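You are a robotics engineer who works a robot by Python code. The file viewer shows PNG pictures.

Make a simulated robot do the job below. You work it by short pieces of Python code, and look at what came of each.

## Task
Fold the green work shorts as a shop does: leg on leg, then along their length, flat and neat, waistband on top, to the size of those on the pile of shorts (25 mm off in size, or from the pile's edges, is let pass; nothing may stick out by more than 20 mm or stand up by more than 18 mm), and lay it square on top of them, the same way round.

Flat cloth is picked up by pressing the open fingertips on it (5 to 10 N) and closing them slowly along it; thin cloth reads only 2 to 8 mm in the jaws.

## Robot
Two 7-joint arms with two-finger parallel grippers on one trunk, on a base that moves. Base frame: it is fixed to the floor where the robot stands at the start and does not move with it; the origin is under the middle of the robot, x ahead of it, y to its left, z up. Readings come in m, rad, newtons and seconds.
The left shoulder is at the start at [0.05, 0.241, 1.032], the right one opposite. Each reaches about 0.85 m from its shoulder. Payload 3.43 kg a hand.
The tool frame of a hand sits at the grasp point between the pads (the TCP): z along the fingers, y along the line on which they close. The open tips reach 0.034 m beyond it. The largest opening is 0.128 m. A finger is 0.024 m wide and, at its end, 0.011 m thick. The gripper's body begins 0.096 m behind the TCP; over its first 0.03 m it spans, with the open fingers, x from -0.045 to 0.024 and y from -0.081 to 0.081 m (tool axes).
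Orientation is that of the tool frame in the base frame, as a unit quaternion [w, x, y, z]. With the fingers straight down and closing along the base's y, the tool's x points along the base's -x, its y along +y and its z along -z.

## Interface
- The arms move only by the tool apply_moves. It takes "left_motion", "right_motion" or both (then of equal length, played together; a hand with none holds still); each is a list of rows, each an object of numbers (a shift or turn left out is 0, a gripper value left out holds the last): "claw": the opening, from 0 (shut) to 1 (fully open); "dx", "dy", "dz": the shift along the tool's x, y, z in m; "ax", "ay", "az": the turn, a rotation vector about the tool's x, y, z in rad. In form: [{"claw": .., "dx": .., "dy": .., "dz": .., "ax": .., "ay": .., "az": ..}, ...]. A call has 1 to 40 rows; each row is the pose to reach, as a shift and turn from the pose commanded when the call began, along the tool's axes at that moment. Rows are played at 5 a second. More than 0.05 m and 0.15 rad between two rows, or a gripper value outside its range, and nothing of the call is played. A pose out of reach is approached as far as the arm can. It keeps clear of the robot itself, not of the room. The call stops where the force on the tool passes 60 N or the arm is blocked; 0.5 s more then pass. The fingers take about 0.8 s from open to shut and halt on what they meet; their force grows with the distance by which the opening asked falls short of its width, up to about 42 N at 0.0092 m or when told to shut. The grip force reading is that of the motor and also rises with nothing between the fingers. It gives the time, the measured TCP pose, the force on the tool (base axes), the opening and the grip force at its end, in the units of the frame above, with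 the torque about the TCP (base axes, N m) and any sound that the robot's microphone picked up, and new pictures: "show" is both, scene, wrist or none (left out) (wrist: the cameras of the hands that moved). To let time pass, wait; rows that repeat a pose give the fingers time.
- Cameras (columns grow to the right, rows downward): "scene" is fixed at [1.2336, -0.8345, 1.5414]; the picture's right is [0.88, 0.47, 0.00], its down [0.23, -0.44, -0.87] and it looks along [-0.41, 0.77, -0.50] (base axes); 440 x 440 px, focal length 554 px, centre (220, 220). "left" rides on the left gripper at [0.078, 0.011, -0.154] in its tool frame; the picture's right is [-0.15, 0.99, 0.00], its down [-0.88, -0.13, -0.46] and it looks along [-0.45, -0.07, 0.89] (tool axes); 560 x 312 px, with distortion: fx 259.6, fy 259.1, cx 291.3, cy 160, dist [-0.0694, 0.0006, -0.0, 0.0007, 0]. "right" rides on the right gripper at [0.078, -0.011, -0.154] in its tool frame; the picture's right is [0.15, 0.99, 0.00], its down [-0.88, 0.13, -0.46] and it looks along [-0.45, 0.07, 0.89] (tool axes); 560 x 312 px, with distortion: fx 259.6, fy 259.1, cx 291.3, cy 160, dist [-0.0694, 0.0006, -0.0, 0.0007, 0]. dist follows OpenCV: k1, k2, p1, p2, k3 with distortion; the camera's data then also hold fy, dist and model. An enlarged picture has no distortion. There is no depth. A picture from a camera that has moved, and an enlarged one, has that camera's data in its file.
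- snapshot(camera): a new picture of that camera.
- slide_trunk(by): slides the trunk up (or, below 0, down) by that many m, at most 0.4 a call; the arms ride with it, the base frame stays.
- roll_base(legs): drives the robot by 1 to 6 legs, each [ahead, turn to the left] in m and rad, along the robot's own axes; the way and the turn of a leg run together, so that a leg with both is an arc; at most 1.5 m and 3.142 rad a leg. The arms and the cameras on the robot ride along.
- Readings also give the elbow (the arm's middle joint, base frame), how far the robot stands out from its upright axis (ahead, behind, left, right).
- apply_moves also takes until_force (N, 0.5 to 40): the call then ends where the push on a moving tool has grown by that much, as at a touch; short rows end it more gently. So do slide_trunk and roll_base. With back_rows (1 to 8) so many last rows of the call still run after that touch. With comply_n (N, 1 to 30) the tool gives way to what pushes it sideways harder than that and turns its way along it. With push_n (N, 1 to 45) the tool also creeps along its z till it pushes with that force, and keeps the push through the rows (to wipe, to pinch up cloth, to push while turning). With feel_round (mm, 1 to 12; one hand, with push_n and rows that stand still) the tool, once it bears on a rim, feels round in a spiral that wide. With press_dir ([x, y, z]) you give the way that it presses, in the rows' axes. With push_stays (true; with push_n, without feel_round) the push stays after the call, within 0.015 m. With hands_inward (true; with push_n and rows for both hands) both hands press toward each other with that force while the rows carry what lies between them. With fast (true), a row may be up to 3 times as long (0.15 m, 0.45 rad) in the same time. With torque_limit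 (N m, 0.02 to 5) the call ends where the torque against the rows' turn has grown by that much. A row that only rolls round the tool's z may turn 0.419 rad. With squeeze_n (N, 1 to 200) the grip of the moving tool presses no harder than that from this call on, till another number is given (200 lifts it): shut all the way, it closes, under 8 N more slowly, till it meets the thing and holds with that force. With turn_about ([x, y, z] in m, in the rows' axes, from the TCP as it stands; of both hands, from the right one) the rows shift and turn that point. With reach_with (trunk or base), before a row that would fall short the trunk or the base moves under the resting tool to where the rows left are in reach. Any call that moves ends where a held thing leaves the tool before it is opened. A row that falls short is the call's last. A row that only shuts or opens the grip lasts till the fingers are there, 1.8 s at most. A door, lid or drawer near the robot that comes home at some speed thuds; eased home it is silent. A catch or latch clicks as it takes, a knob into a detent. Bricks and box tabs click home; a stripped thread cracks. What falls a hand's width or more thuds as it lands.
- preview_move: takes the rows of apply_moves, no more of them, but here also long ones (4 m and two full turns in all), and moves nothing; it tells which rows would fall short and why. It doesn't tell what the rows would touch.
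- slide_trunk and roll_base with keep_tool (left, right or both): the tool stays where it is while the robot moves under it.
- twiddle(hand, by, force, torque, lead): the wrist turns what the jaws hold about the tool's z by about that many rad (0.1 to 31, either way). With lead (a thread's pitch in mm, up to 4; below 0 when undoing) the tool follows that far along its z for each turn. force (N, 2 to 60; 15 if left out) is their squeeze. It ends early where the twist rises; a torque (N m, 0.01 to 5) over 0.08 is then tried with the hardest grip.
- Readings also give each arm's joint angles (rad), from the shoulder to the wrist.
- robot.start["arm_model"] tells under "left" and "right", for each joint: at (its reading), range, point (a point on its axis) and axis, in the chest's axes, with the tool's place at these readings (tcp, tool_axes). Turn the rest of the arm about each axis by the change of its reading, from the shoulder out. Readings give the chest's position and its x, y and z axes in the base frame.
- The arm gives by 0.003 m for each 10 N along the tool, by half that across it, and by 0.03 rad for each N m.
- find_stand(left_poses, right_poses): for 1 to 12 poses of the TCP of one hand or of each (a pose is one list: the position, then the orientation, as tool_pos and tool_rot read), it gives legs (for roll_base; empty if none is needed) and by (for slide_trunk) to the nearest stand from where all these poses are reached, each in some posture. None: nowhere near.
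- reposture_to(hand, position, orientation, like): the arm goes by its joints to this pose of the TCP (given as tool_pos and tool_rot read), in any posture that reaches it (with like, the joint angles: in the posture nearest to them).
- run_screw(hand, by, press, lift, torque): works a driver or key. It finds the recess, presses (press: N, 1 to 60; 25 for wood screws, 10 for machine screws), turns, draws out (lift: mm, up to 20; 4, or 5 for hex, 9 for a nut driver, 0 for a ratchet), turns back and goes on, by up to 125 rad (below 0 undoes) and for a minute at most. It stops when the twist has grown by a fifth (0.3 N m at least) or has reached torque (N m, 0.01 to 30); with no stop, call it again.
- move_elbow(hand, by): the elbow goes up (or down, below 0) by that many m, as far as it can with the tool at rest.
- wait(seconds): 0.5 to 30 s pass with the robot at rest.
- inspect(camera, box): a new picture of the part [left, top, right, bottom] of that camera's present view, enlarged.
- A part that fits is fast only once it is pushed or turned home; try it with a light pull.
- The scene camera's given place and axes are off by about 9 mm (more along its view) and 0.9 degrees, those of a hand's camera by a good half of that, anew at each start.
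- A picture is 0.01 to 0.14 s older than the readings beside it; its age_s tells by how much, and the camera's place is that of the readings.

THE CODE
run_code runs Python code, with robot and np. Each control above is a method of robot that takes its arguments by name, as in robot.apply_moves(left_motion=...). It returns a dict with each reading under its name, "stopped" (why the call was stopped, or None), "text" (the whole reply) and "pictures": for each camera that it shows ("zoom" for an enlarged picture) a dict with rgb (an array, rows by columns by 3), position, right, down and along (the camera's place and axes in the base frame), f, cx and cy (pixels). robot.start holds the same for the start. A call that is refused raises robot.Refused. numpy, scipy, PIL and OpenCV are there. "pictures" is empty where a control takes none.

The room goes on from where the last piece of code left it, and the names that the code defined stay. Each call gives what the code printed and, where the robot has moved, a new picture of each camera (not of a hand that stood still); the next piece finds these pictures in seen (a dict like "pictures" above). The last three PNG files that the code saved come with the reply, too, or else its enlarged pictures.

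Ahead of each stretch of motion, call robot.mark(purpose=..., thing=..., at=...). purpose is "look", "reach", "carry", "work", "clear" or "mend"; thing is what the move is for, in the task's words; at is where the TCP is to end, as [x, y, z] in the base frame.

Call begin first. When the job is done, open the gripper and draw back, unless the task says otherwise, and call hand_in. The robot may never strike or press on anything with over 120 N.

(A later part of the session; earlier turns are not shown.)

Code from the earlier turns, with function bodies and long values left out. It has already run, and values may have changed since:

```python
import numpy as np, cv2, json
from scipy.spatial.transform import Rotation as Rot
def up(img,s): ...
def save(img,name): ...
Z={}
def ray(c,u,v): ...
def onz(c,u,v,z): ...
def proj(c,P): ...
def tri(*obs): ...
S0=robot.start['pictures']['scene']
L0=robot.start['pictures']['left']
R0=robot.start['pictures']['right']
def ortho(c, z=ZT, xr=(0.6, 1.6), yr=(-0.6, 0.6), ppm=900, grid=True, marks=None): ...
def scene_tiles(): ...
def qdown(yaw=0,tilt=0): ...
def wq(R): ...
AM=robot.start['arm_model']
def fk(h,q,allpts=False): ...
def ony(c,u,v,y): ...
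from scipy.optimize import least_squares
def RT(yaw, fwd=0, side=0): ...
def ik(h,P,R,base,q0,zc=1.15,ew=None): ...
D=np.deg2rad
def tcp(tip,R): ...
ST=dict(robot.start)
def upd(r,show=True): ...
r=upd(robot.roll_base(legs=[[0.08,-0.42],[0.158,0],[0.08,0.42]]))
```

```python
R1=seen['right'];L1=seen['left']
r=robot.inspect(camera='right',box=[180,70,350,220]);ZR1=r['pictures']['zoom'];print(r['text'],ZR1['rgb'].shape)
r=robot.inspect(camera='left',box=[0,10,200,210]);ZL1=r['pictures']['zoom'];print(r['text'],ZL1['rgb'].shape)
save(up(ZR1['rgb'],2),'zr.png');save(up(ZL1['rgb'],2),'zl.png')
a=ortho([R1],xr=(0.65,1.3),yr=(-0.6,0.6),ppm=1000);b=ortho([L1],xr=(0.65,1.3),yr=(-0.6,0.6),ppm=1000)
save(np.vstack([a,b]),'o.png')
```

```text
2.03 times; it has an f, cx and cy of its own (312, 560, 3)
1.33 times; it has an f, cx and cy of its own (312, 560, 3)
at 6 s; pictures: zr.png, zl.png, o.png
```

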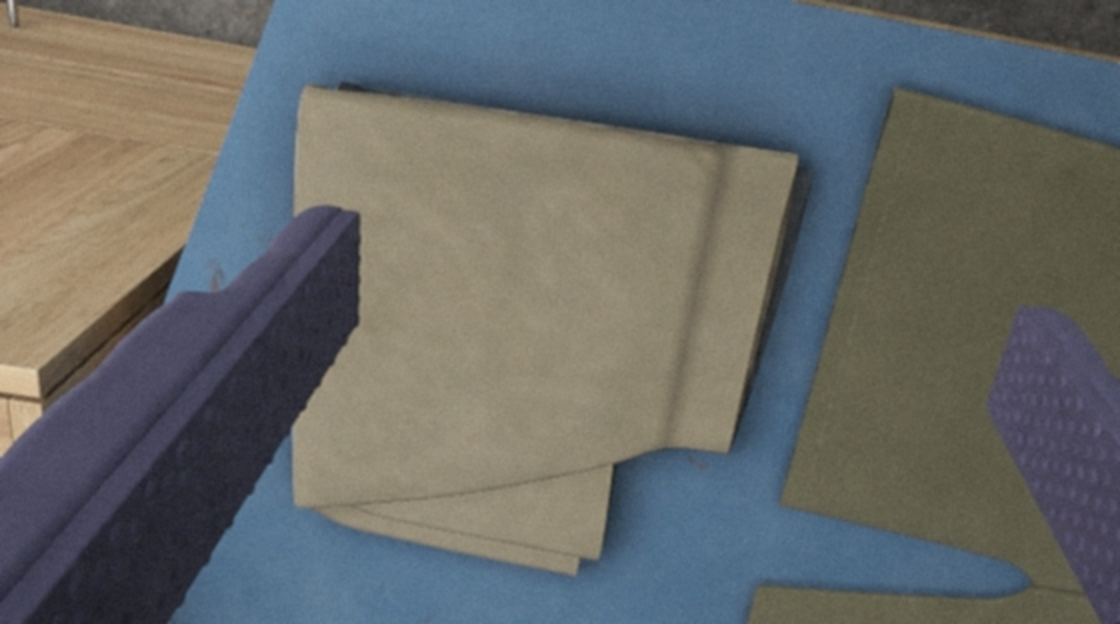

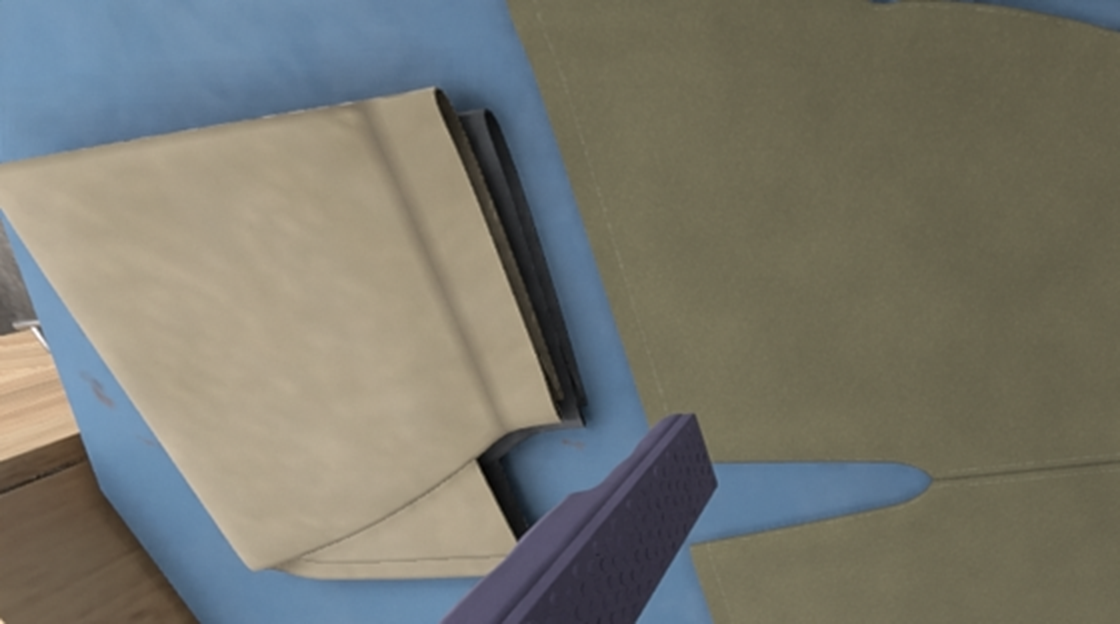

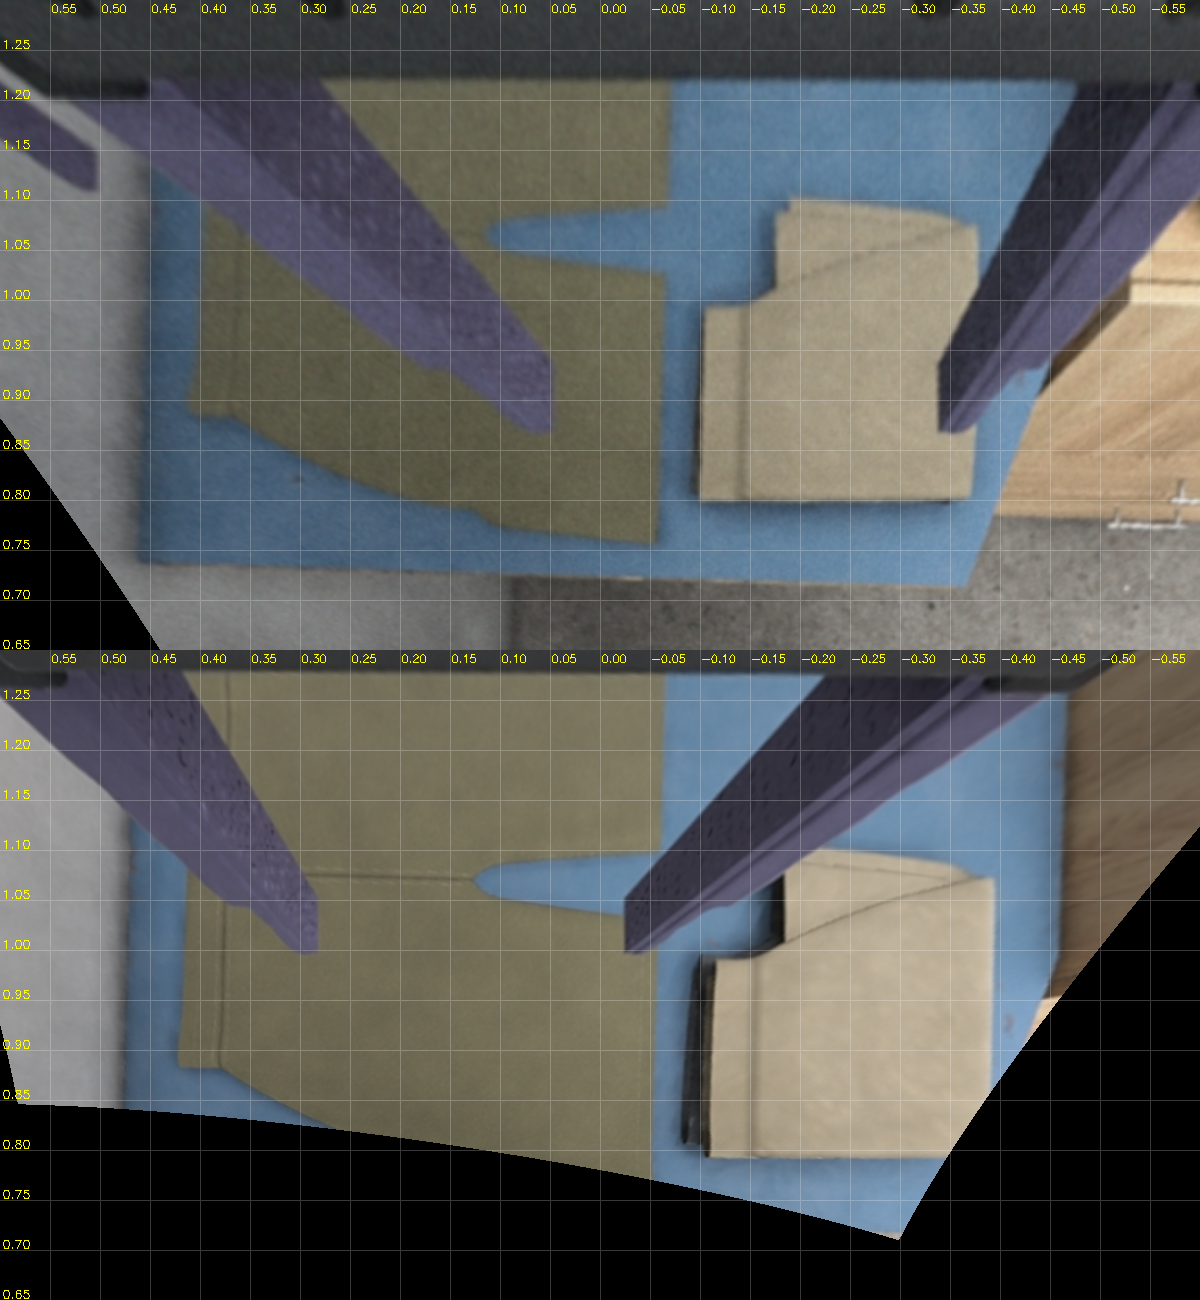

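```python
from scipy.spatial.transform import Slerp
from scipy.interpolate import CubicSpline
def pose(h):
    q=ST[h+'_tool_rot'];return np.array(ST[h+'_tool_pos']),Rot.from_quat([q[1],q[2],q[3],q[0]])
def tip(h):
    p,R=pose(h);return p+0.034*R.as_matrix()[:,2]
def path(h,way,n,ease=True,start=None):
    # way: list of (tip xyz, R, gap or None); smooth curve from the present pose through them
    p0,R0=start if start is not None else pose(h)
    P=[p0+0.034*R0.as_matrix()[:,2]]+[np.array(w[0],float) for w in way];Rs=[R0]+[w[1] for w in way]
    k=np.linspace(0,1,len(P))
    cs=CubicSpline(k,np.array(P),bc_type='natural') if len(P)>2 else (lambda s:P[0]+(P[1]-P[0])*s)
    sl=Slerp(k,Rot.concatenate(Rs))
    G=[ST[h+'_finger_gap']]
    for w in way: G.append(w[2] if len(w)>2 and w[2] is not None else G[-1])
    useg=any(len(w)>2 and w[2] is not None for w in way)
    rows=[]
    for i in range(1,n+1):
        s=i/n
        if ease: s=0.5*s+0.5*(0.5-0.5*np.cos(np.pi*s))
        s=min(s,1.0)
        R=sl(s);p=tcp(cs(s),R)
        d=R0.inv().apply(p-p0);a=(R0.inv()*R).as_rotvec()
        row=dict(dx=float(d[0]),dy=float(d[1]),dz=float(d[2]),ax=float(a[0]),ay=float(a[1]),az=float(a[2]))
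        if useg: row['claw']=float(np.clip(np.interp(s,k,G)/0.128,0,1))
        rows.append(row)
    return rows
def brief(r=None):
    if r is not None: print('stopped:',r['stopped'],'| t',r.get('clock'), '|',[l for l in r['text'].split('\n') if not any(l.startswith(k) for k in ('clock','left_','right_','trunk','robot x','stands','chest','at '))])
    for h in('left','right'):
        print(h,'tip',tip(h).round(4),'F',ST[h+'_ft_force'],'gap',ST[h+'_finger_gap'],ST[h+'_finger_force'],'elbow',ST[h+'_elbow'],'q',ST[h+'_joint angles'])
    print('chest',ST['chest position'],ST['robot x, y, heading'])
def go(L=None,R=None,n=15,check=True,ease=True,dry=False,**kw):
    a={}
    if L is not None: a['left_motion']=path('left',L,n,ease)
    if R is not None: a['right_motion']=path('right',R,n,ease)
    if check or dry:
        pv=robot.preview_move(**a)
        if dry or 'every row is in reach' not in pv['text']:
            print('PREVIEW:',pv['text']);return None
    r=robot.apply_moves(**a,**kw);upd(r,False);brief(r);return r
RG=RT(D(-90),0,D(20))
print(RG.as_matrix().round(2))
robot.mark(purpose='reach',thing='green work shorts: waistband and hem corners of the near leg',at=[0.905,0.39,0.85])
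r=go(L=[((0.905,0.40,0.885),RG,0.05)],R=[((0.775,-0.025,0.885),RG,0.05)],n=18)
```

```text
[[-0.    1.   -0.  ]
 [ 0.94  0.    0.34]
 [ 0.34  0.   -0.94]]
stopped: None | t 10.4 | ["left joints allow a turn about the tool's z of: [1.571, -4.363]", "right joints allow a turn about the tool's z of: [4.014, -2.618]"]
left tip [0.9051 0.4008 0.8846] F [0.8, -0.2, -0.2] gap 0.05 0.0 elbow [0.609, 0.308, 1.189] q [1.752, 0.607, -2.14, 0.754, 1.667, -1.407, -1.45]
right tip [ 0.7748 -0.0251  0.8852] F [1.9, 1.0, 0.2] gap 0.05 0.1 elbow [0.63, -0.336, 1.285] q [2.058, 0.044, -2.3, 1.466, -0.646, 0.735, -0.695]
chest [0.2986, -0.0977, 1.1515] [0.2995, -0.0967, 0.001]
at 10 s; pictures: scene, right, left
```

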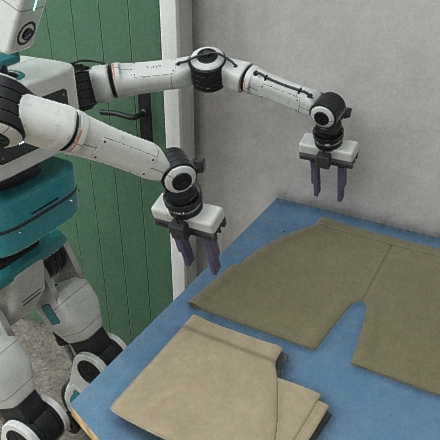

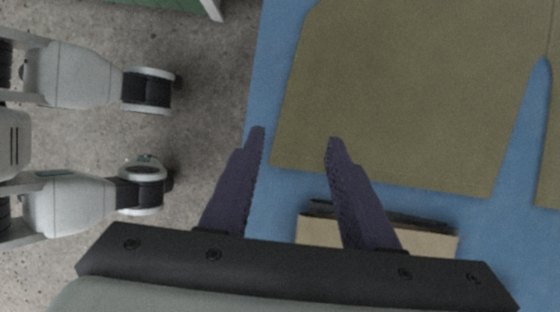

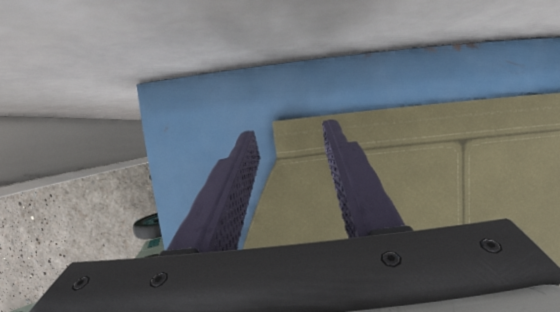

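```python
R2=seen['right'];L2=seen['left'];S2=seen['scene']
ZR2=robot.inspect(camera='right',box=[220,40,560,240])['pictures']['zoom']
ZL2=robot.inspect(camera='left',box=[120,30,500,230])['pictures']['zoom']
ZS2=robot.inspect(camera='scene',box=[160,150,360,350])['pictures']['zoom']
save(up(ZR2['rgb'],2.5),'zr.png');save(up(ZL2['rgb'],2.5),'zl.png');save(up(ZS2['rgb'],2.5),'zs.png')
POSE2={h:pose(h) for h in('left','right')}
```

```text
at 10 s; pictures: zr.png, zl.png, zs.png
```

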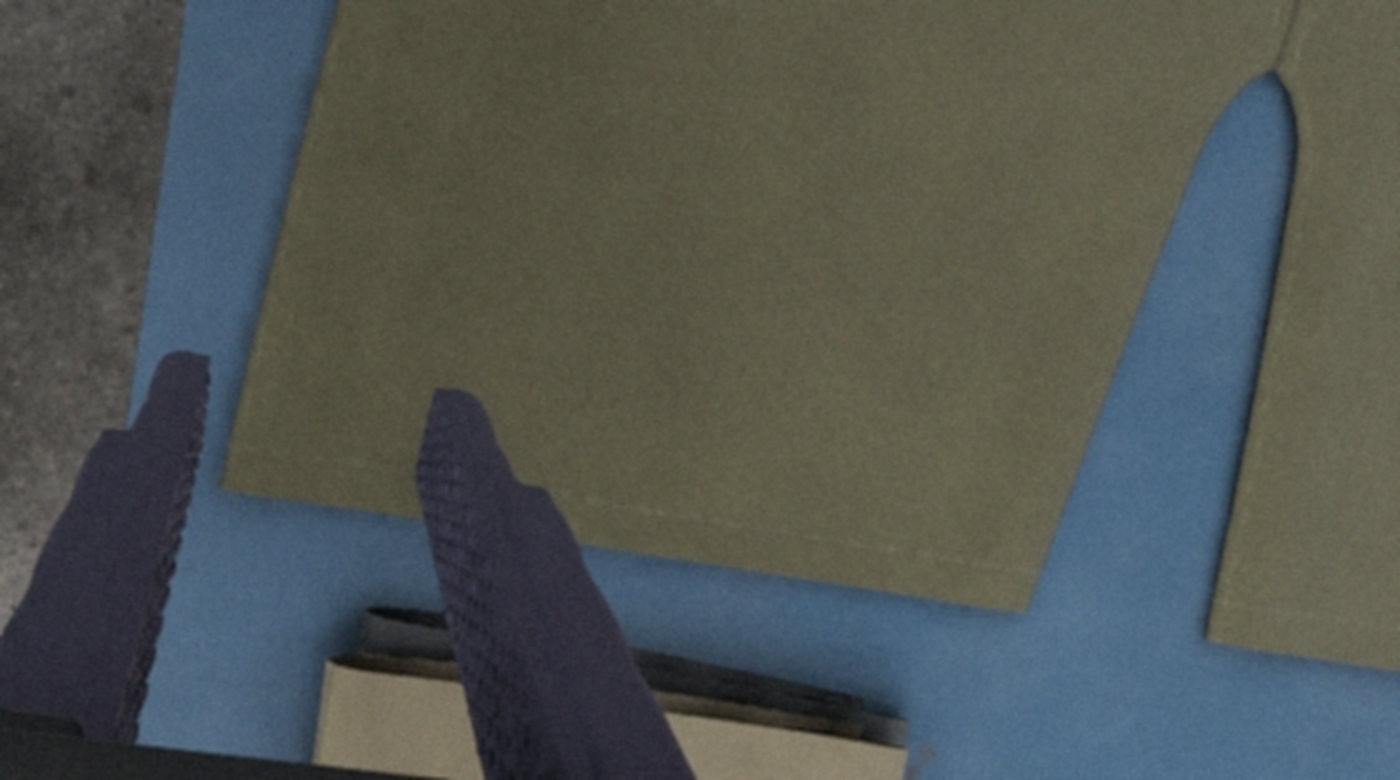

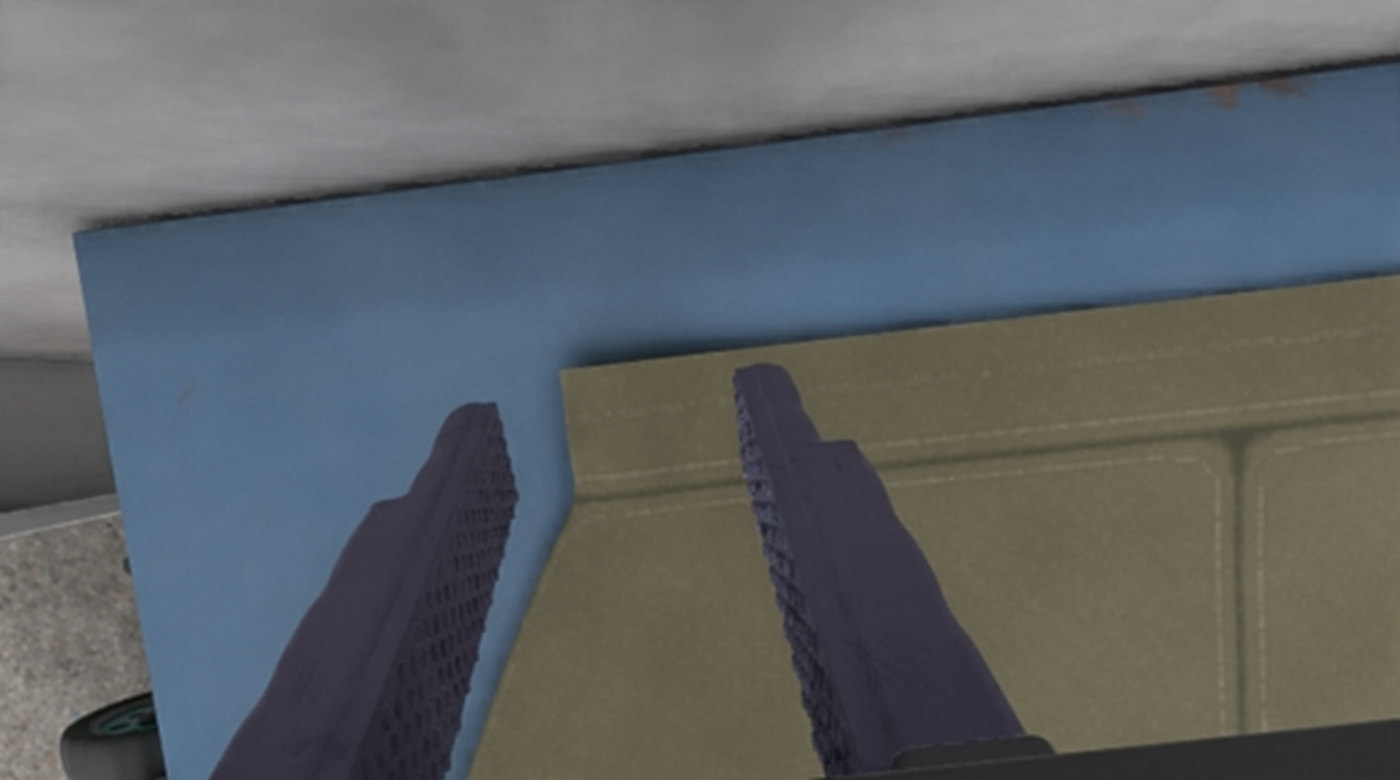

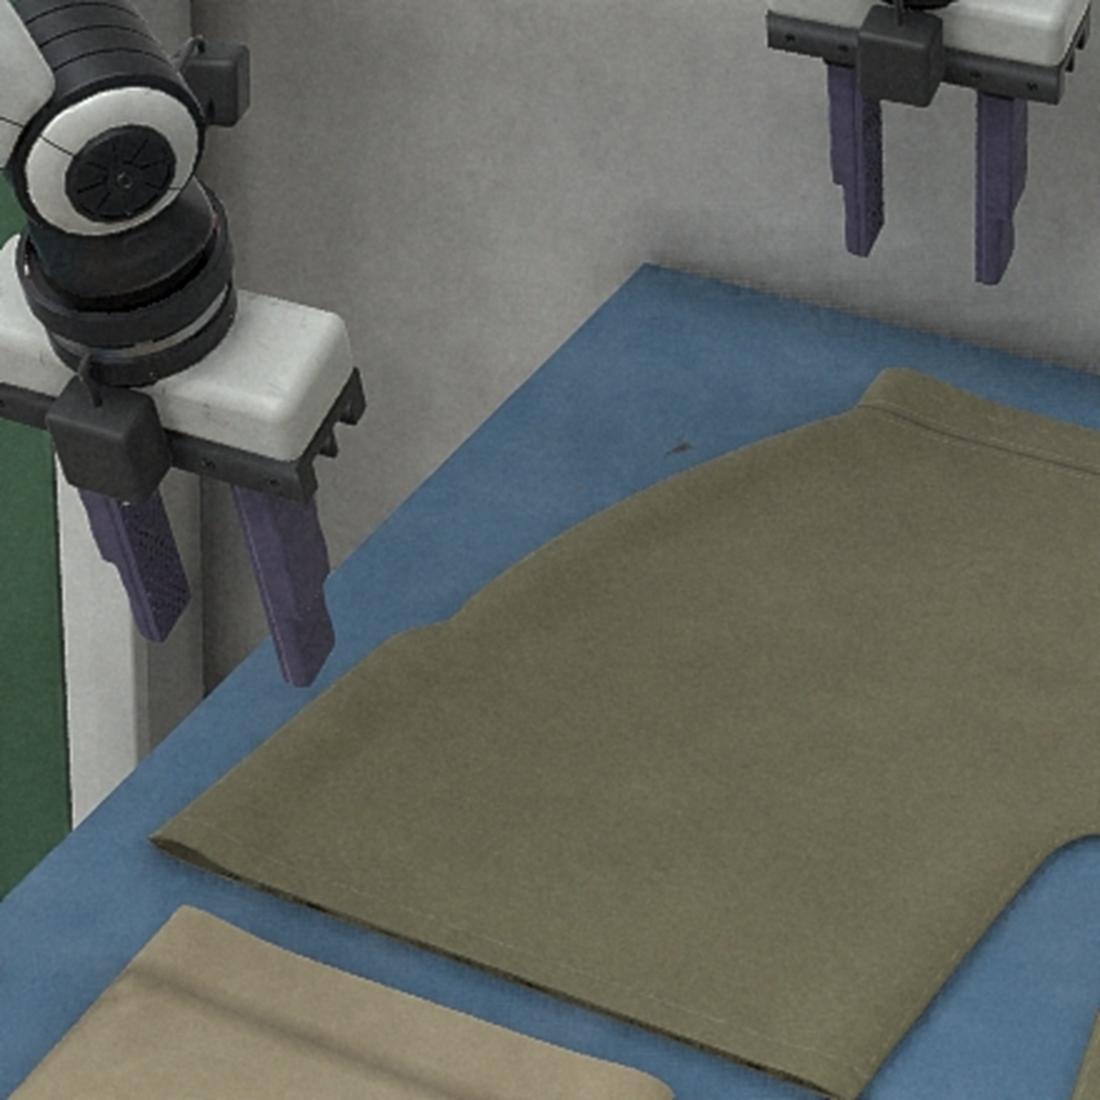

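```python
OBS=[]
def ob(n,cam,c,u,v,s=1,sig=1.0): OBS.append((n,cam,c,u/s,v/s,sig))
for a in [('A','s',Z['c'],677,50,2),('A','s',ZS2,646,263,2.5),('A','l',L0,1182,378,2.5),('A','l',ZL2,74,234,2.5),('A','r',R1,546,118,1),
('C','s',Z['c'],714,261,2),('C','l',L0,893,535,2.5),('C','r',R1,479.5,140.5,1),
('F','s',Z['d'],85,392,2,2),('F','r',ZR2,222,490,2.5),('F','r',ZR1,895,88,2),('F','r',R0,708,559,2.5),
('G','s',Z['f'],665,128,2,2),('G','r',ZR2,1028,612,2.5),('G','r',ZR1,782,502,2),
('H','s',Z['b'],829,458,2),('H','r',ZR2,1207,641,2.5),('H','r',ZR1,757,586,2),('H','l',ZL1,692,545,2),
('E','r',ZR2,1273,70,2.5),('E','r',ZR1,1031,584,2),('E','l',ZL1,932,480,2),
('D','s',Z['f'],400,322,2,5),('D','r',ZR1,697,462,2,2),('D','l',ZL1,573,444,2,2),('D','r',ZR2,929,752,2.5,2),
('W','l',ZL2,561,369,2.5),('W','l',L1,463.5,33.5,1),('W','r',R1,503,168,1),
('W2','l',ZL2,574,500,2.5),('W2','s',Z['e'],308,290,2,5),('W2','l',L1,437,35,1),
('B','s',Z['a'],53,686,2),('B','r',R1,204,48,1),
('P1','r',ZR1,798,155,2),('P1','l',ZL1,436,88,2),('P1','r',ZR2,328,660,2.5),('P1','s',Z['d'],158,540,2,8),
('P2','r',ZR1,730,452,2),('P2','l',ZL1,558,422,2),('P2','s',Z['f'],273,108,2,3),('P2','r',ZR2,906,746,2.5,2),
('P3','r',ZR1,303,87,2,2),('P3','s',Z['a'],277,703,2,3),('P4','r',ZR1,297,504,2,2),('P4','l',ZL1,252,570,2,2),
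('P5','r',ZR1,601,558,2),('P5','s',Z['f'],738,667,2,3),('P6','r',ZR1,577,573,2),('P6','s',Z['f'],833,797,2,3)]: ob(*a)
KN=[]
def tp(h,x,y,P=POSE2): return P[h][0]+P[h][1].apply([x,y,0.034])
KN+=[(tp('right',.011,-.025),'r',ZR2,209/2.5,355/2.5,2),(tp('right',.011,.025),'r',ZR2,435/2.5,390/2.5,2),(tp('right',-.011,.025),'r',ZR2,416/2.5,468/2.5,2),
(tp('left',.011,-.025),'l',ZL2,496/2.5,402/2.5,2),(tp('left',-.011,-.025),'l',ZL2,518/2.5,495/2.5,2),(tp('left',.011,.025),'l',ZL2,735/2.5,370/2.5,2),
(tp('right',-.011,-.025),'s',ZS2,162/2.5,643/2.5,1.5),(tp('right',-.011,.025),'s',ZS2,288/2.5,683/2.5,1.5),
(tp('left',-.011,-.025),'s',ZS2,865/2.5,256/2.5,1.5),(tp('left',-.011,.025),'s',ZS2,977/2.5,281/2.5,1.5)]
def corr(c,x):
    M=np.array([c['right'],c['down'],c['along']],float).T
    M2=M@Rot.from_rotvec(x[:3]).as_matrix();d=dict(c)
    d['position']=np.array(c['position'])+M@x[3:6];d['right'],d['down'],d['along']=M2.T
    return d
def bundle(ztouch=None):
    names=sorted({o[0] for o in OBS})
    P0=[tri(*[(o[2],o[3],o[4]) for o in OBS if o[0]==n])[0] for n in names]
    ci={'s':0,'l':6,'r':12}
    def f(x):
        e=[];P=x[19:].reshape(-1,3)
        for n,cam,c,u,v,s in OBS: e+=list((proj(corr(c,x[ci[cam]:ci[cam]+6]),P[names.index(n)])[0]-[u,v])/s)
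        for p,cam,c,u,v,s in KN: e+=list((proj(corr(c,x[ci[cam]:ci[cam]+6]),p)[0]-[u,v])/s)
        e+=list(x[0:3]/0.01)+list(x[3:6]/0.006)+list(x[6:9]/0.006)+list(x[9:12]/0.003)+list(x[12:15]/0.006)+list(x[15:18]/0.003)
        for n in 'ABCD': e.append((P[names.index(n)][2]-x[18])/0.0005)
        if ztouch: e.append((x[18]-ztouch)/0.001)
        return np.array(e)
    s=least_squares(f,np.r_[np.zeros(18),0.815,np.ravel(P0)],loss='soft_l1')
    x=s.x;print('rms',np.sqrt(np.mean(s.fun**2)),'table',x[18]);print(x[:18].reshape(3,6).round(4))
    for n,p in zip(names,x[19:].reshape(-1,3)): print(n,p.round(4))
    return {'scene':x[0:6],'left':x[6:12],'right':x[12:18]},dict(zip(names,x[19:].reshape(-1,3))),x[18]
CAL,PT,ZT=bundle()
def C(c,name): return corr(c,CAL[name])
print('waist centre',onz(C(ZL2,'left'),1237/2.5,437/2.5,ZT+0.006))
```

```text
rms 0.6501666893945401 table 0.7990036482199494
[[-0.003   0.0069  0.001  -0.0011  0.0111  0.0004]
 [ 0.0035 -0.0059 -0.0034  0.0017 -0.      0.0054]
 [-0.0041  0.0025 -0.0027 -0.0043 -0.0041 -0.0065]]
A [0.7352 0.4831 0.7988]
B [ 0.712  -0.3764  0.799 ]
C [0.8203 0.3163 0.7991]
D [ 1.0133 -0.1208  0.7991]
E [1.0755 0.1237 0.8001]
F [ 0.7536 -0.0575  0.8072]
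G [ 1.0355 -0.0642  0.8016]
H [ 1.104  -0.0661  0.8017]
P1 [ 0.7941 -0.1041  0.8212]
P2 [ 0.9868 -0.11    0.8228]
P3 [ 0.7957 -0.3701  0.8292]
P4 [ 1.0656 -0.3767  0.826 ]
P5 [ 1.084  -0.1783  0.8179]
P6 [ 1.1021 -0.1922  0.8152]
W [0.8841 0.4198 0.8077]
W2 [0.8822 0.3794 0.8056]
waist centre [1.08029562 0.37269552 0.80500365]
at 10 s; pictures: none, as the robot has not moved
```

```python
robot.mark(purpose='reach',thing='green work shorts: waistband and hem corners of the near leg',at=[0.906,0.39,0.838])
r=go(L=[((0.906,0.402,0.818),RG)],R=[((0.780,-0.027,0.818),RG)],n=6)
def down_dir(h): return [float(a) for a in pose(h)[1].inv().apply([0,0,-1])]
r=robot.apply_moves(left_motion=[{}]*8,right_motion=[{}]*8,push_n=7,press_dir=down_dir('left'));upd(r,False);brief(r)
```

```text
stopped: None | t 12.1 | ["left joints allow a turn about the tool's z of: [1.571, -4.363]", "right joints allow a turn about the tool's z of: [4.014, -2.443]"]
left tip [0.9059 0.4015 0.818 ] F [0.8, 0.3, -0.1] gap 0.05 0.0 elbow [0.617, 0.299, 1.152] q [1.613, 0.578, -2.124, 0.686, 1.658, -1.302, -1.44]
right tip [ 0.7804 -0.0263  0.8181] F [1.6, -0.3, 1.2] gap 0.05 0.1 elbow [0.649, -0.335, 1.234] q [1.883, 0.04, -2.3, 1.41, -0.799, 0.67, -0.66]
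chest [0.2985, -0.0974, 1.1511] [0.2995, -0.0967, 0.003]
stopped: None | t 14.0 | ["left joints allow a turn about the tool's z of: [1.571, -4.363]", "right joints allow a turn about the tool's z of: [4.014, -2.443]"]
left tip [0.9066 0.4018 0.8062] F [-1.8, 1.6, 6.6] gap 0.0497 0.0 elbow [0.617, 0.3, 1.145] q [1.587, 0.578, -2.117, 0.686, 1.642, -1.272, -1.429]
right tip [ 0.7806 -0.0269  0.8061] F [0.3, -1.8, 1.0] gap 0.0499 0.1 elbow [0.651, -0.333, 1.226] q [1.857, 0.033, -2.311, 1.396, -0.81, 0.654, -0.663]
chest [0.2976, -0.098, 1.1511] [0.2995, -0.0967, 0.003]
at 14 s; pictures: scene, right, left
```

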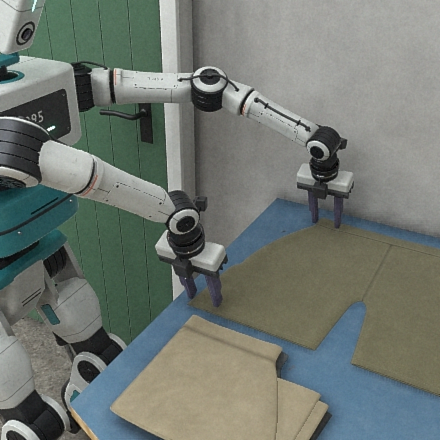

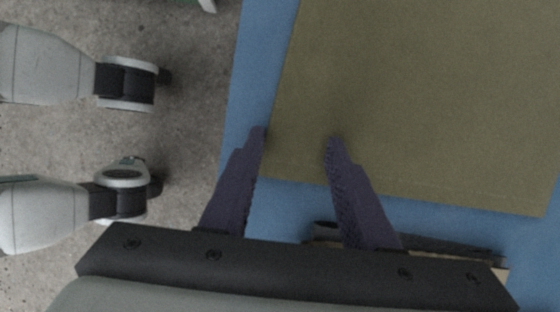

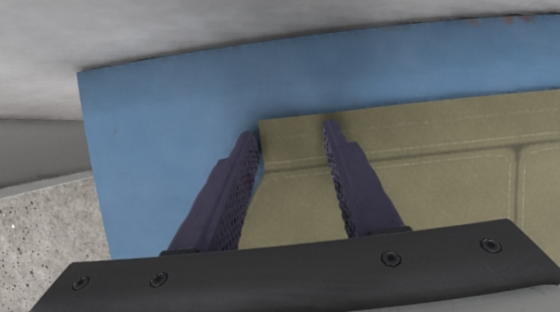

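```python
def pinch(h,g0,push=7,still=3,step=0.005):
    n=int(round(g0/step))
    rows=[{} for _ in range(still)]+[{'claw':float(max(0,g0*(1-i/n))/0.128)} for i in range(1,n+1)]+[{'claw':0.0}]*2
    r=robot.apply_moves(**{h+'_motion':rows},push_n=push,press_dir=down_dir(h));upd(r,False);brief(r);return r
robot.mark(purpose='work',thing='green work shorts: pinch the near side seam',at=[0.906,0.39,0.838])
r=pinch('left',0.05,still=1)
r=pinch('right',0.05,still=4)
def look(cam,box,name,s=2):
    z=robot.inspect(camera=cam,box=box)['pictures']['zoom'];save(up(z['rgb'],s),name);return z
look('scene',[170,200,370,400],'zs.png');look('left',[200,70,400,200],'zl.png');look('right',[200,80,400,210],'zr.png');
```

```text
stopped: None | t 22.0 | ["left joints allow a turn about the tool's z of: [1.571, -4.363]"]
left tip [0.9092 0.4005 0.8065] F [2.6, -0.2, 5.8] gap 0.0073 9.5 elbow [0.617, 0.298, 1.144] q [1.583, 0.574, -2.108, 0.681, 1.634, -1.271, -1.429]
right tip [ 0.7806 -0.0271  0.806 ] F [0.3, -1.2, 0.8] gap 0.0499 0.1 elbow [0.651, -0.333, 1.226] q [1.857, 0.033, -2.311, 1.398, -0.81, 0.653, -0.663]
chest [0.298, -0.0981, 1.151] [0.2995, -0.0967, 0.003]
stopped: None | t 30.2 | ["right joints allow a turn about the tool's z of: [4.014, -2.443]"]
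left tip [0.9085 0.4003 0.8064] F [1.1, 0.2, 5.8] gap 0.0071 8.9 elbow [0.617, 0.299, 1.144] q [1.583, 0.574, -2.108, 0.684, 1.632, -1.272, -1.428]
right tip [ 0.7826 -0.0261  0.8056] F [2.0, 1.3, 6.1] gap 0.0041 42.3 elbow [0.651, -0.332, 1.226] q [1.859, 0.028, -2.314, 1.4, -0.822, 0.642, -0.649]
chest [0.2978, -0.098, 1.151] [0.2995, -0.0967, 0.003]
at 30 s; pictures: scene, right, left, zs.png, zl.png, zr.png
```

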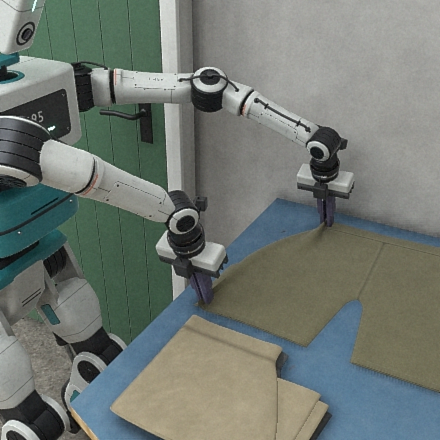

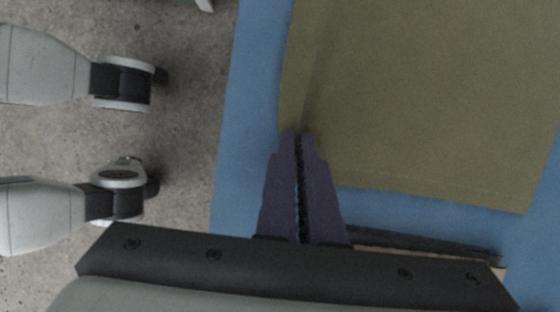

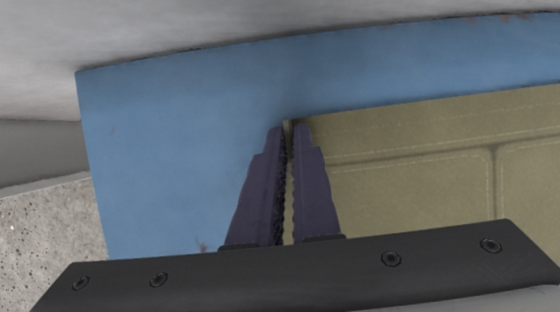

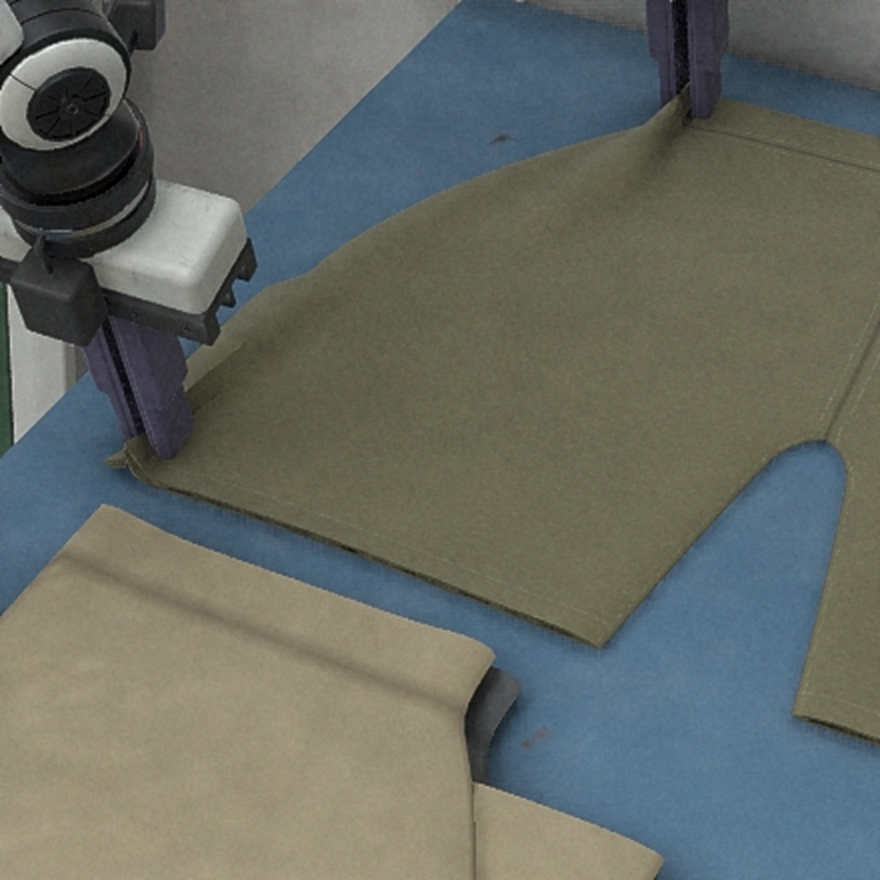

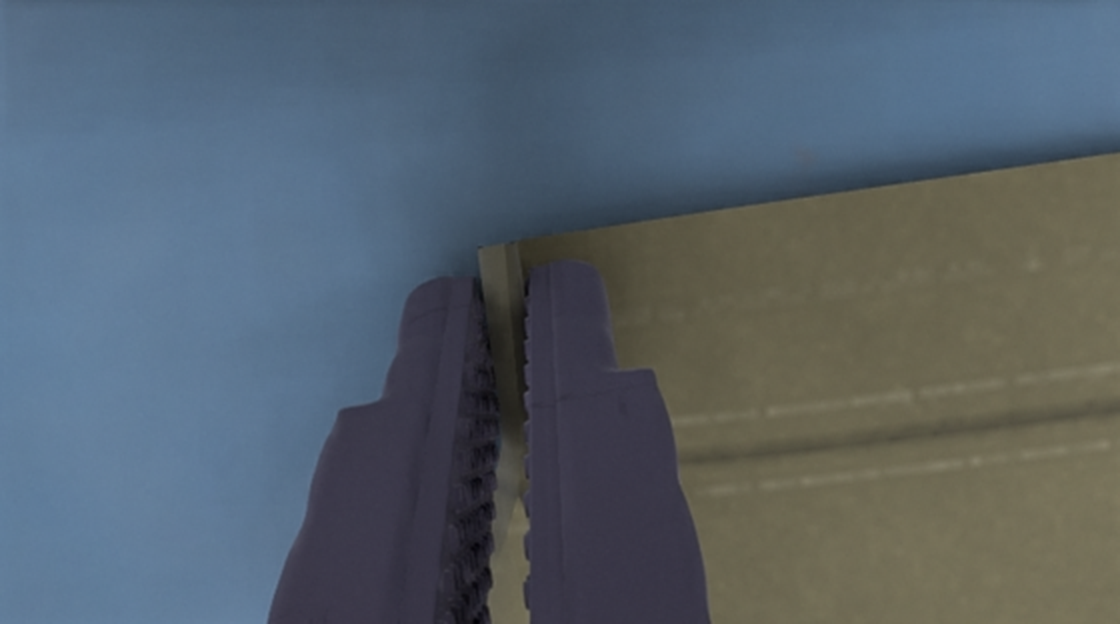

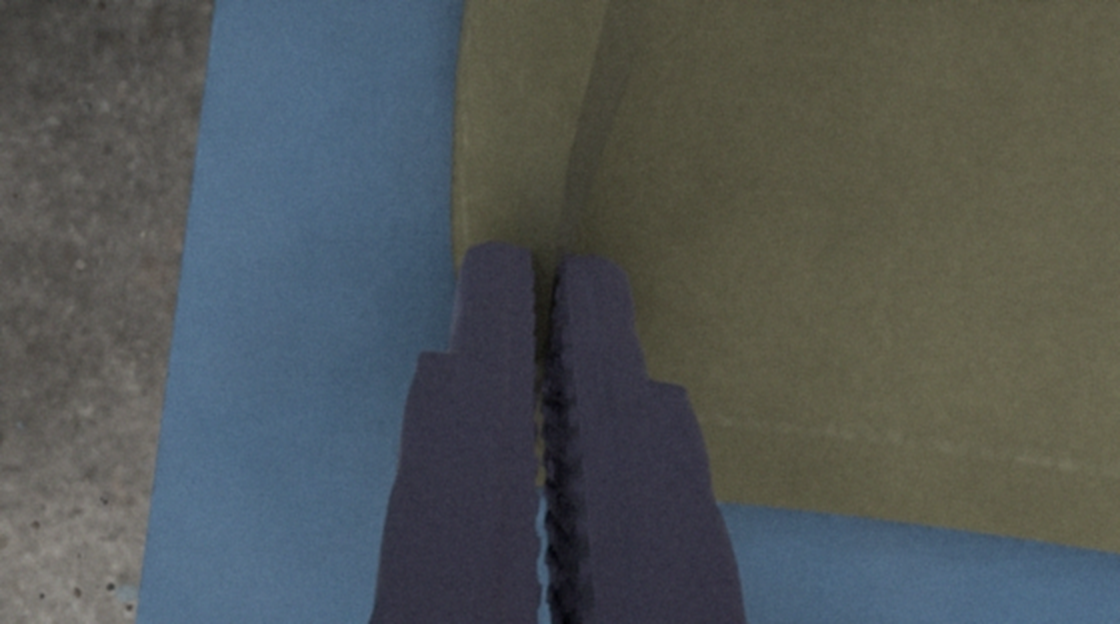

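```python
robot.mark(purpose='work',thing='green work shorts: fold the near leg over the far leg',at=[0.905,0.39,0.905])
a=path('left',[((0.906,0.401,0.872),RG)],9);b=path('right',[((0.800,-0.026,0.922),RG)],9)
for row in a+b: row['claw']=0.0
r=robot.apply_moves(left_motion=a,right_motion=b);upd(r,False);brief(r)
look('scene',[160,170,400,410],'zs.png');
```

```text
stopped: None | t 32.5 | ["left joints allow a turn about the tool's z of: [1.396, -4.363]", "right joints allow a turn about the tool's z of: [4.014, -2.443]"]
left tip [0.9048 0.4025 0.8662] F [0.9, -0.3, -2.7] gap 0.0068 6.5 elbow [0.611, 0.307, 1.173] q [1.691, 0.607, -2.07, 0.717, 1.623, -1.407, -1.468]
right tip [ 0.7997 -0.0261  0.9171] F [0.1, 1.7, -0.3] gap 0.004 41.7 elbow [0.636, -0.349, 1.271] q [2.002, 0.089, -2.164, 1.337, -0.738, 0.915, -0.695]
chest [0.2988, -0.0974, 1.151] [0.2995, -0.0967, 0.003]
at 33 s; pictures: scene, right, left, zs.png
```

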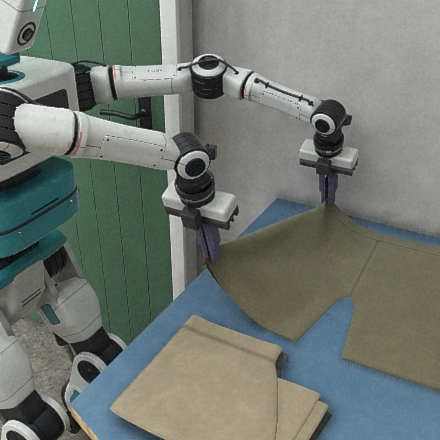

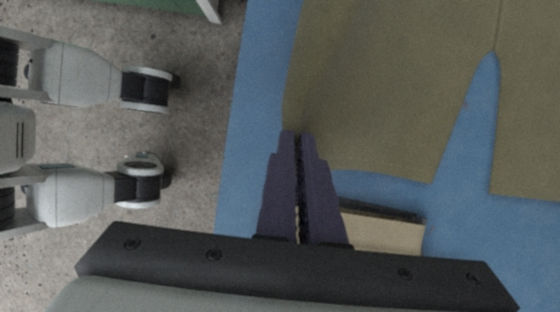

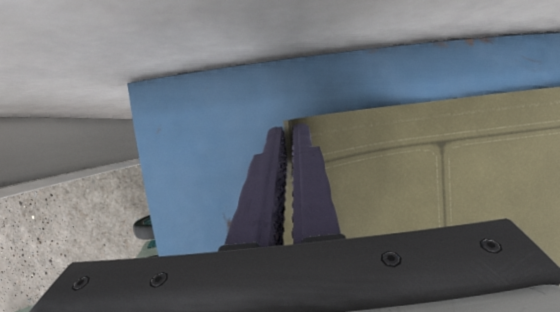

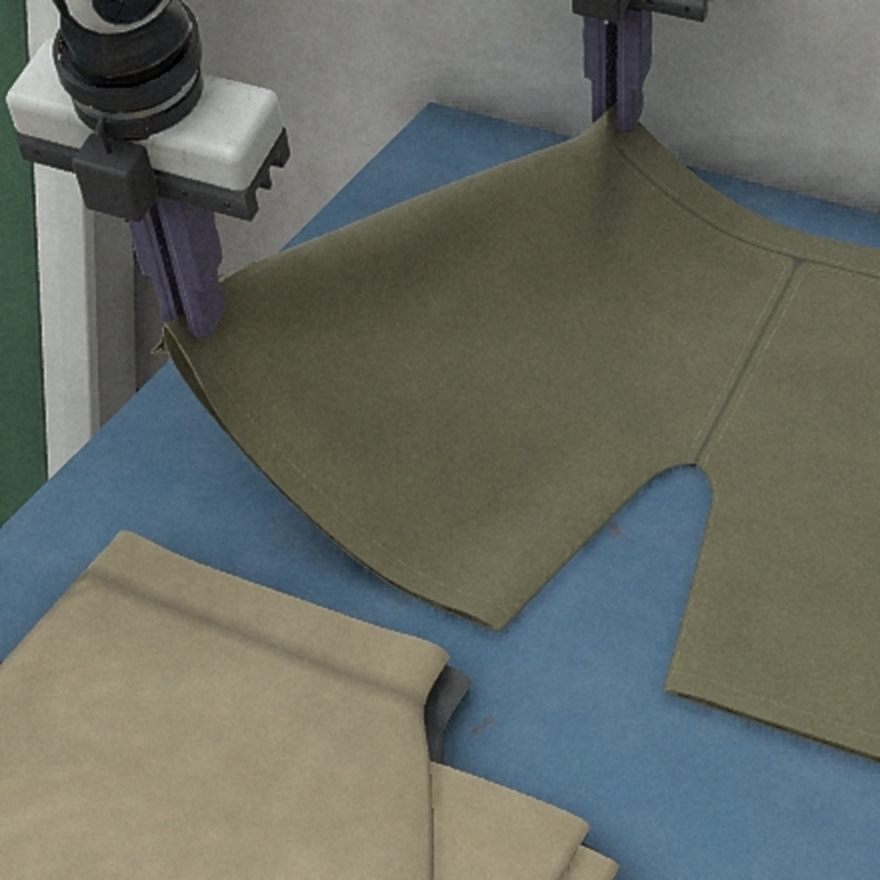

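```python
r=robot.apply_moves(left_motion=[{'claw':0.0}],squeeze_n=35);upd(r,False);brief(r)
```

```text
stopped: None | t 33.3 | ["left joints allow a turn about the tool's z of: [1.396, -4.363]"]
left tip [0.9049 0.4026 0.8666] F [1.4, 0.0, -1.6] gap 0.0055 33.2 elbow [0.613, 0.305, 1.173] q [1.688, 0.6, -2.07, 0.707, 1.621, -1.412, -1.464]
right tip [ 0.7994 -0.0257  0.917 ] F [0.0, 1.6, -0.2] gap 0.004 42.2 elbow [0.636, -0.348, 1.271] q [2.004, 0.087, -2.164, 1.339, -0.738, 0.913, -0.693]
chest [0.2988, -0.0975, 1.151] [0.2995, -0.0967, 0.003]
at 33 s; pictures: scene
```

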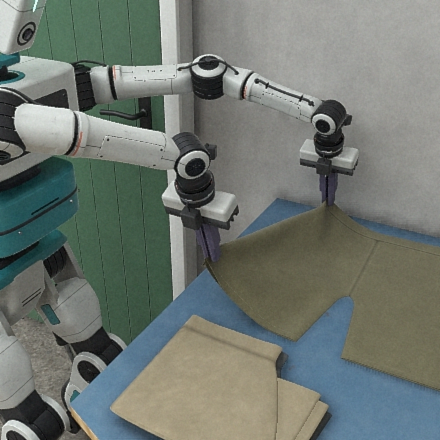

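```python
def scene_tiles(boxes=([60,280,220,440],[170,180,310,320],[300,180,440,320],[170,300,310,440],[300,300,440,440])):
    T=[]
    for box in boxes: T.append(C(robot.inspect(camera='scene',box=list(box))['pictures']['zoom'],'scene'))
    return T
S=C(seen['scene'],'scene')
print('crotch',onz(S,349.5,296.5,0.802),'waist c',onz(S,377,241,0.805),'far inner hem',onz(S,342,358,0.802))
robot.mark(purpose='work',thing='green work shorts: draw them within reach for the leg-on-leg fold',at=[0.69,0.39,0.90])
r=robot.roll_base(legs=[[-0.21,0]]);upd(r,False);brief(r)
T=scene_tiles();save(ortho([C(r['pictures']['scene'],'scene')]+T,z=0.803,xr=(0.65,1.3),yr=(-0.45,0.55),ppm=1200),'o.png')
```

```text
crotch [1.04647446 0.12643741 0.802     ] waist c [1.0449973  0.37216994 0.805     ] far inner hem [ 1.08592558 -0.06033269  0.802     ]
stopped: None | t 35.4 | []
left tip [0.6947 0.4028 0.8667] F [-0.2, 1.4, -0.8] gap 0.0055 33.8 elbow [0.403, 0.306, 1.173] q [1.689, 0.602, -2.07, 0.71, 1.621, -1.412, -1.463]
right tip [ 0.5905 -0.0255  0.9168] F [1.1, 1.4, -0.1] gap 0.004 42.2 elbow [0.428, -0.347, 1.27] q [2.0, 0.084, -2.162, 1.33, -0.737, 0.922, -0.695]
chest [0.0898, -0.0979, 1.151] [0.0892, -0.097, 0.003]
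at 36 s; pictures: scene, right, left, o.png
```

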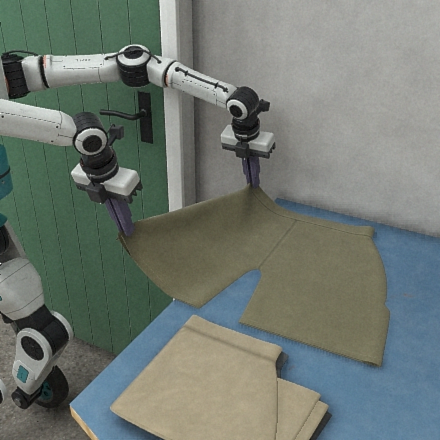

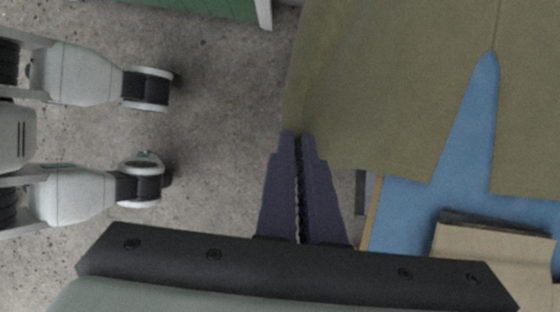

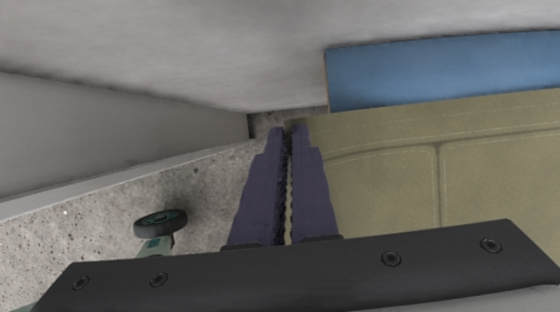

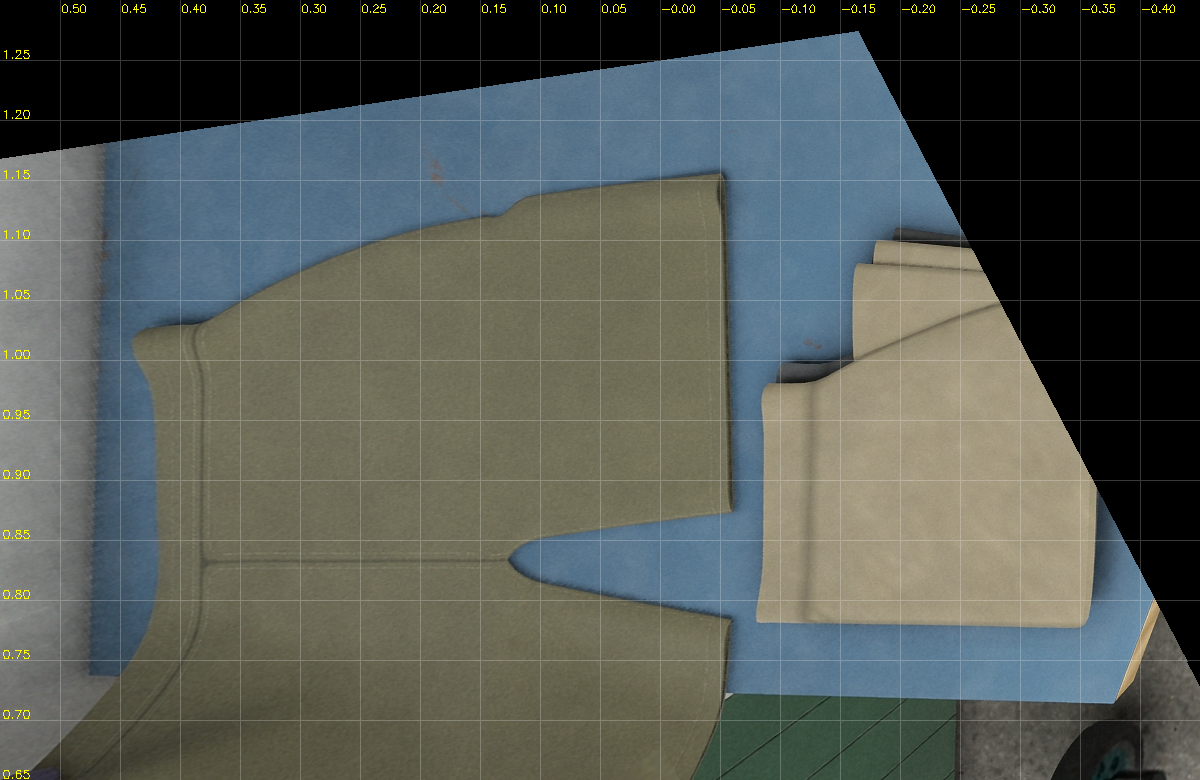

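```python
robot.mark(purpose='work',thing='green work shorts: fold the near leg over the far leg',at=[0.93,0.39,0.94])
RF=RT(D(-90),D(10),D(20))
r=go(L=[((0.735,0.402,0.908),RF)],R=[((0.64,-0.026,0.98),RT(D(-90),D(5),D(20))),((0.695,-0.026,1.022),RF)],n=9)
if r is not None and r['stopped'] is None:
    r=robot.roll_base(legs=[[0.195,0]]);upd(r,False);brief(r)
look('scene',[150,130,410,390],'zs.png');
```

```text
stopped: None | t 38.0 | ["left joints allow a turn about the tool's z of: [1.571, -4.363]", "right joints allow a turn about the tool's z of: [4.014, -2.269]"]
left tip [0.7347 0.4019 0.9085] F [0.2, 0.9, -1.7] gap 0.0055 33.4 elbow [0.392, 0.317, 1.192] q [1.765, 0.648, -2.037, 0.805, 1.548, -1.314, -1.374]
right tip [ 0.6945 -0.026   1.0218] F [0.9, 2.8, -2.3] gap 0.004 41.9 elbow [0.423, -0.314, 1.277] q [2.021, -0.019, -2.072, 0.876, -0.757, 1.154, -0.869]
chest [0.0894, -0.098, 1.151] [0.0887, -0.097, 0.003]
stopped: None | t 40.2 | []
left tip [0.9305 0.4025 0.9083] F [0.6, -2.5, -3.0] gap 0.0055 33.4 elbow [0.588, 0.318, 1.192] q [1.765, 0.648, -2.037, 0.805, 1.548, -1.314, -1.374]
right tip [ 0.8902 -0.0252  1.0217] F [1.2, 2.9, -1.6] gap 0.004 41.5 elbow [0.619, -0.313, 1.277] q [2.021, -0.019, -2.072, 0.878, -0.757, 1.152, -0.869]
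chest [0.2852, -0.0972, 1.151] [0.2836, -0.1004, 0.007]
at 41 s; pictures: scene, right, left, zs.png
```

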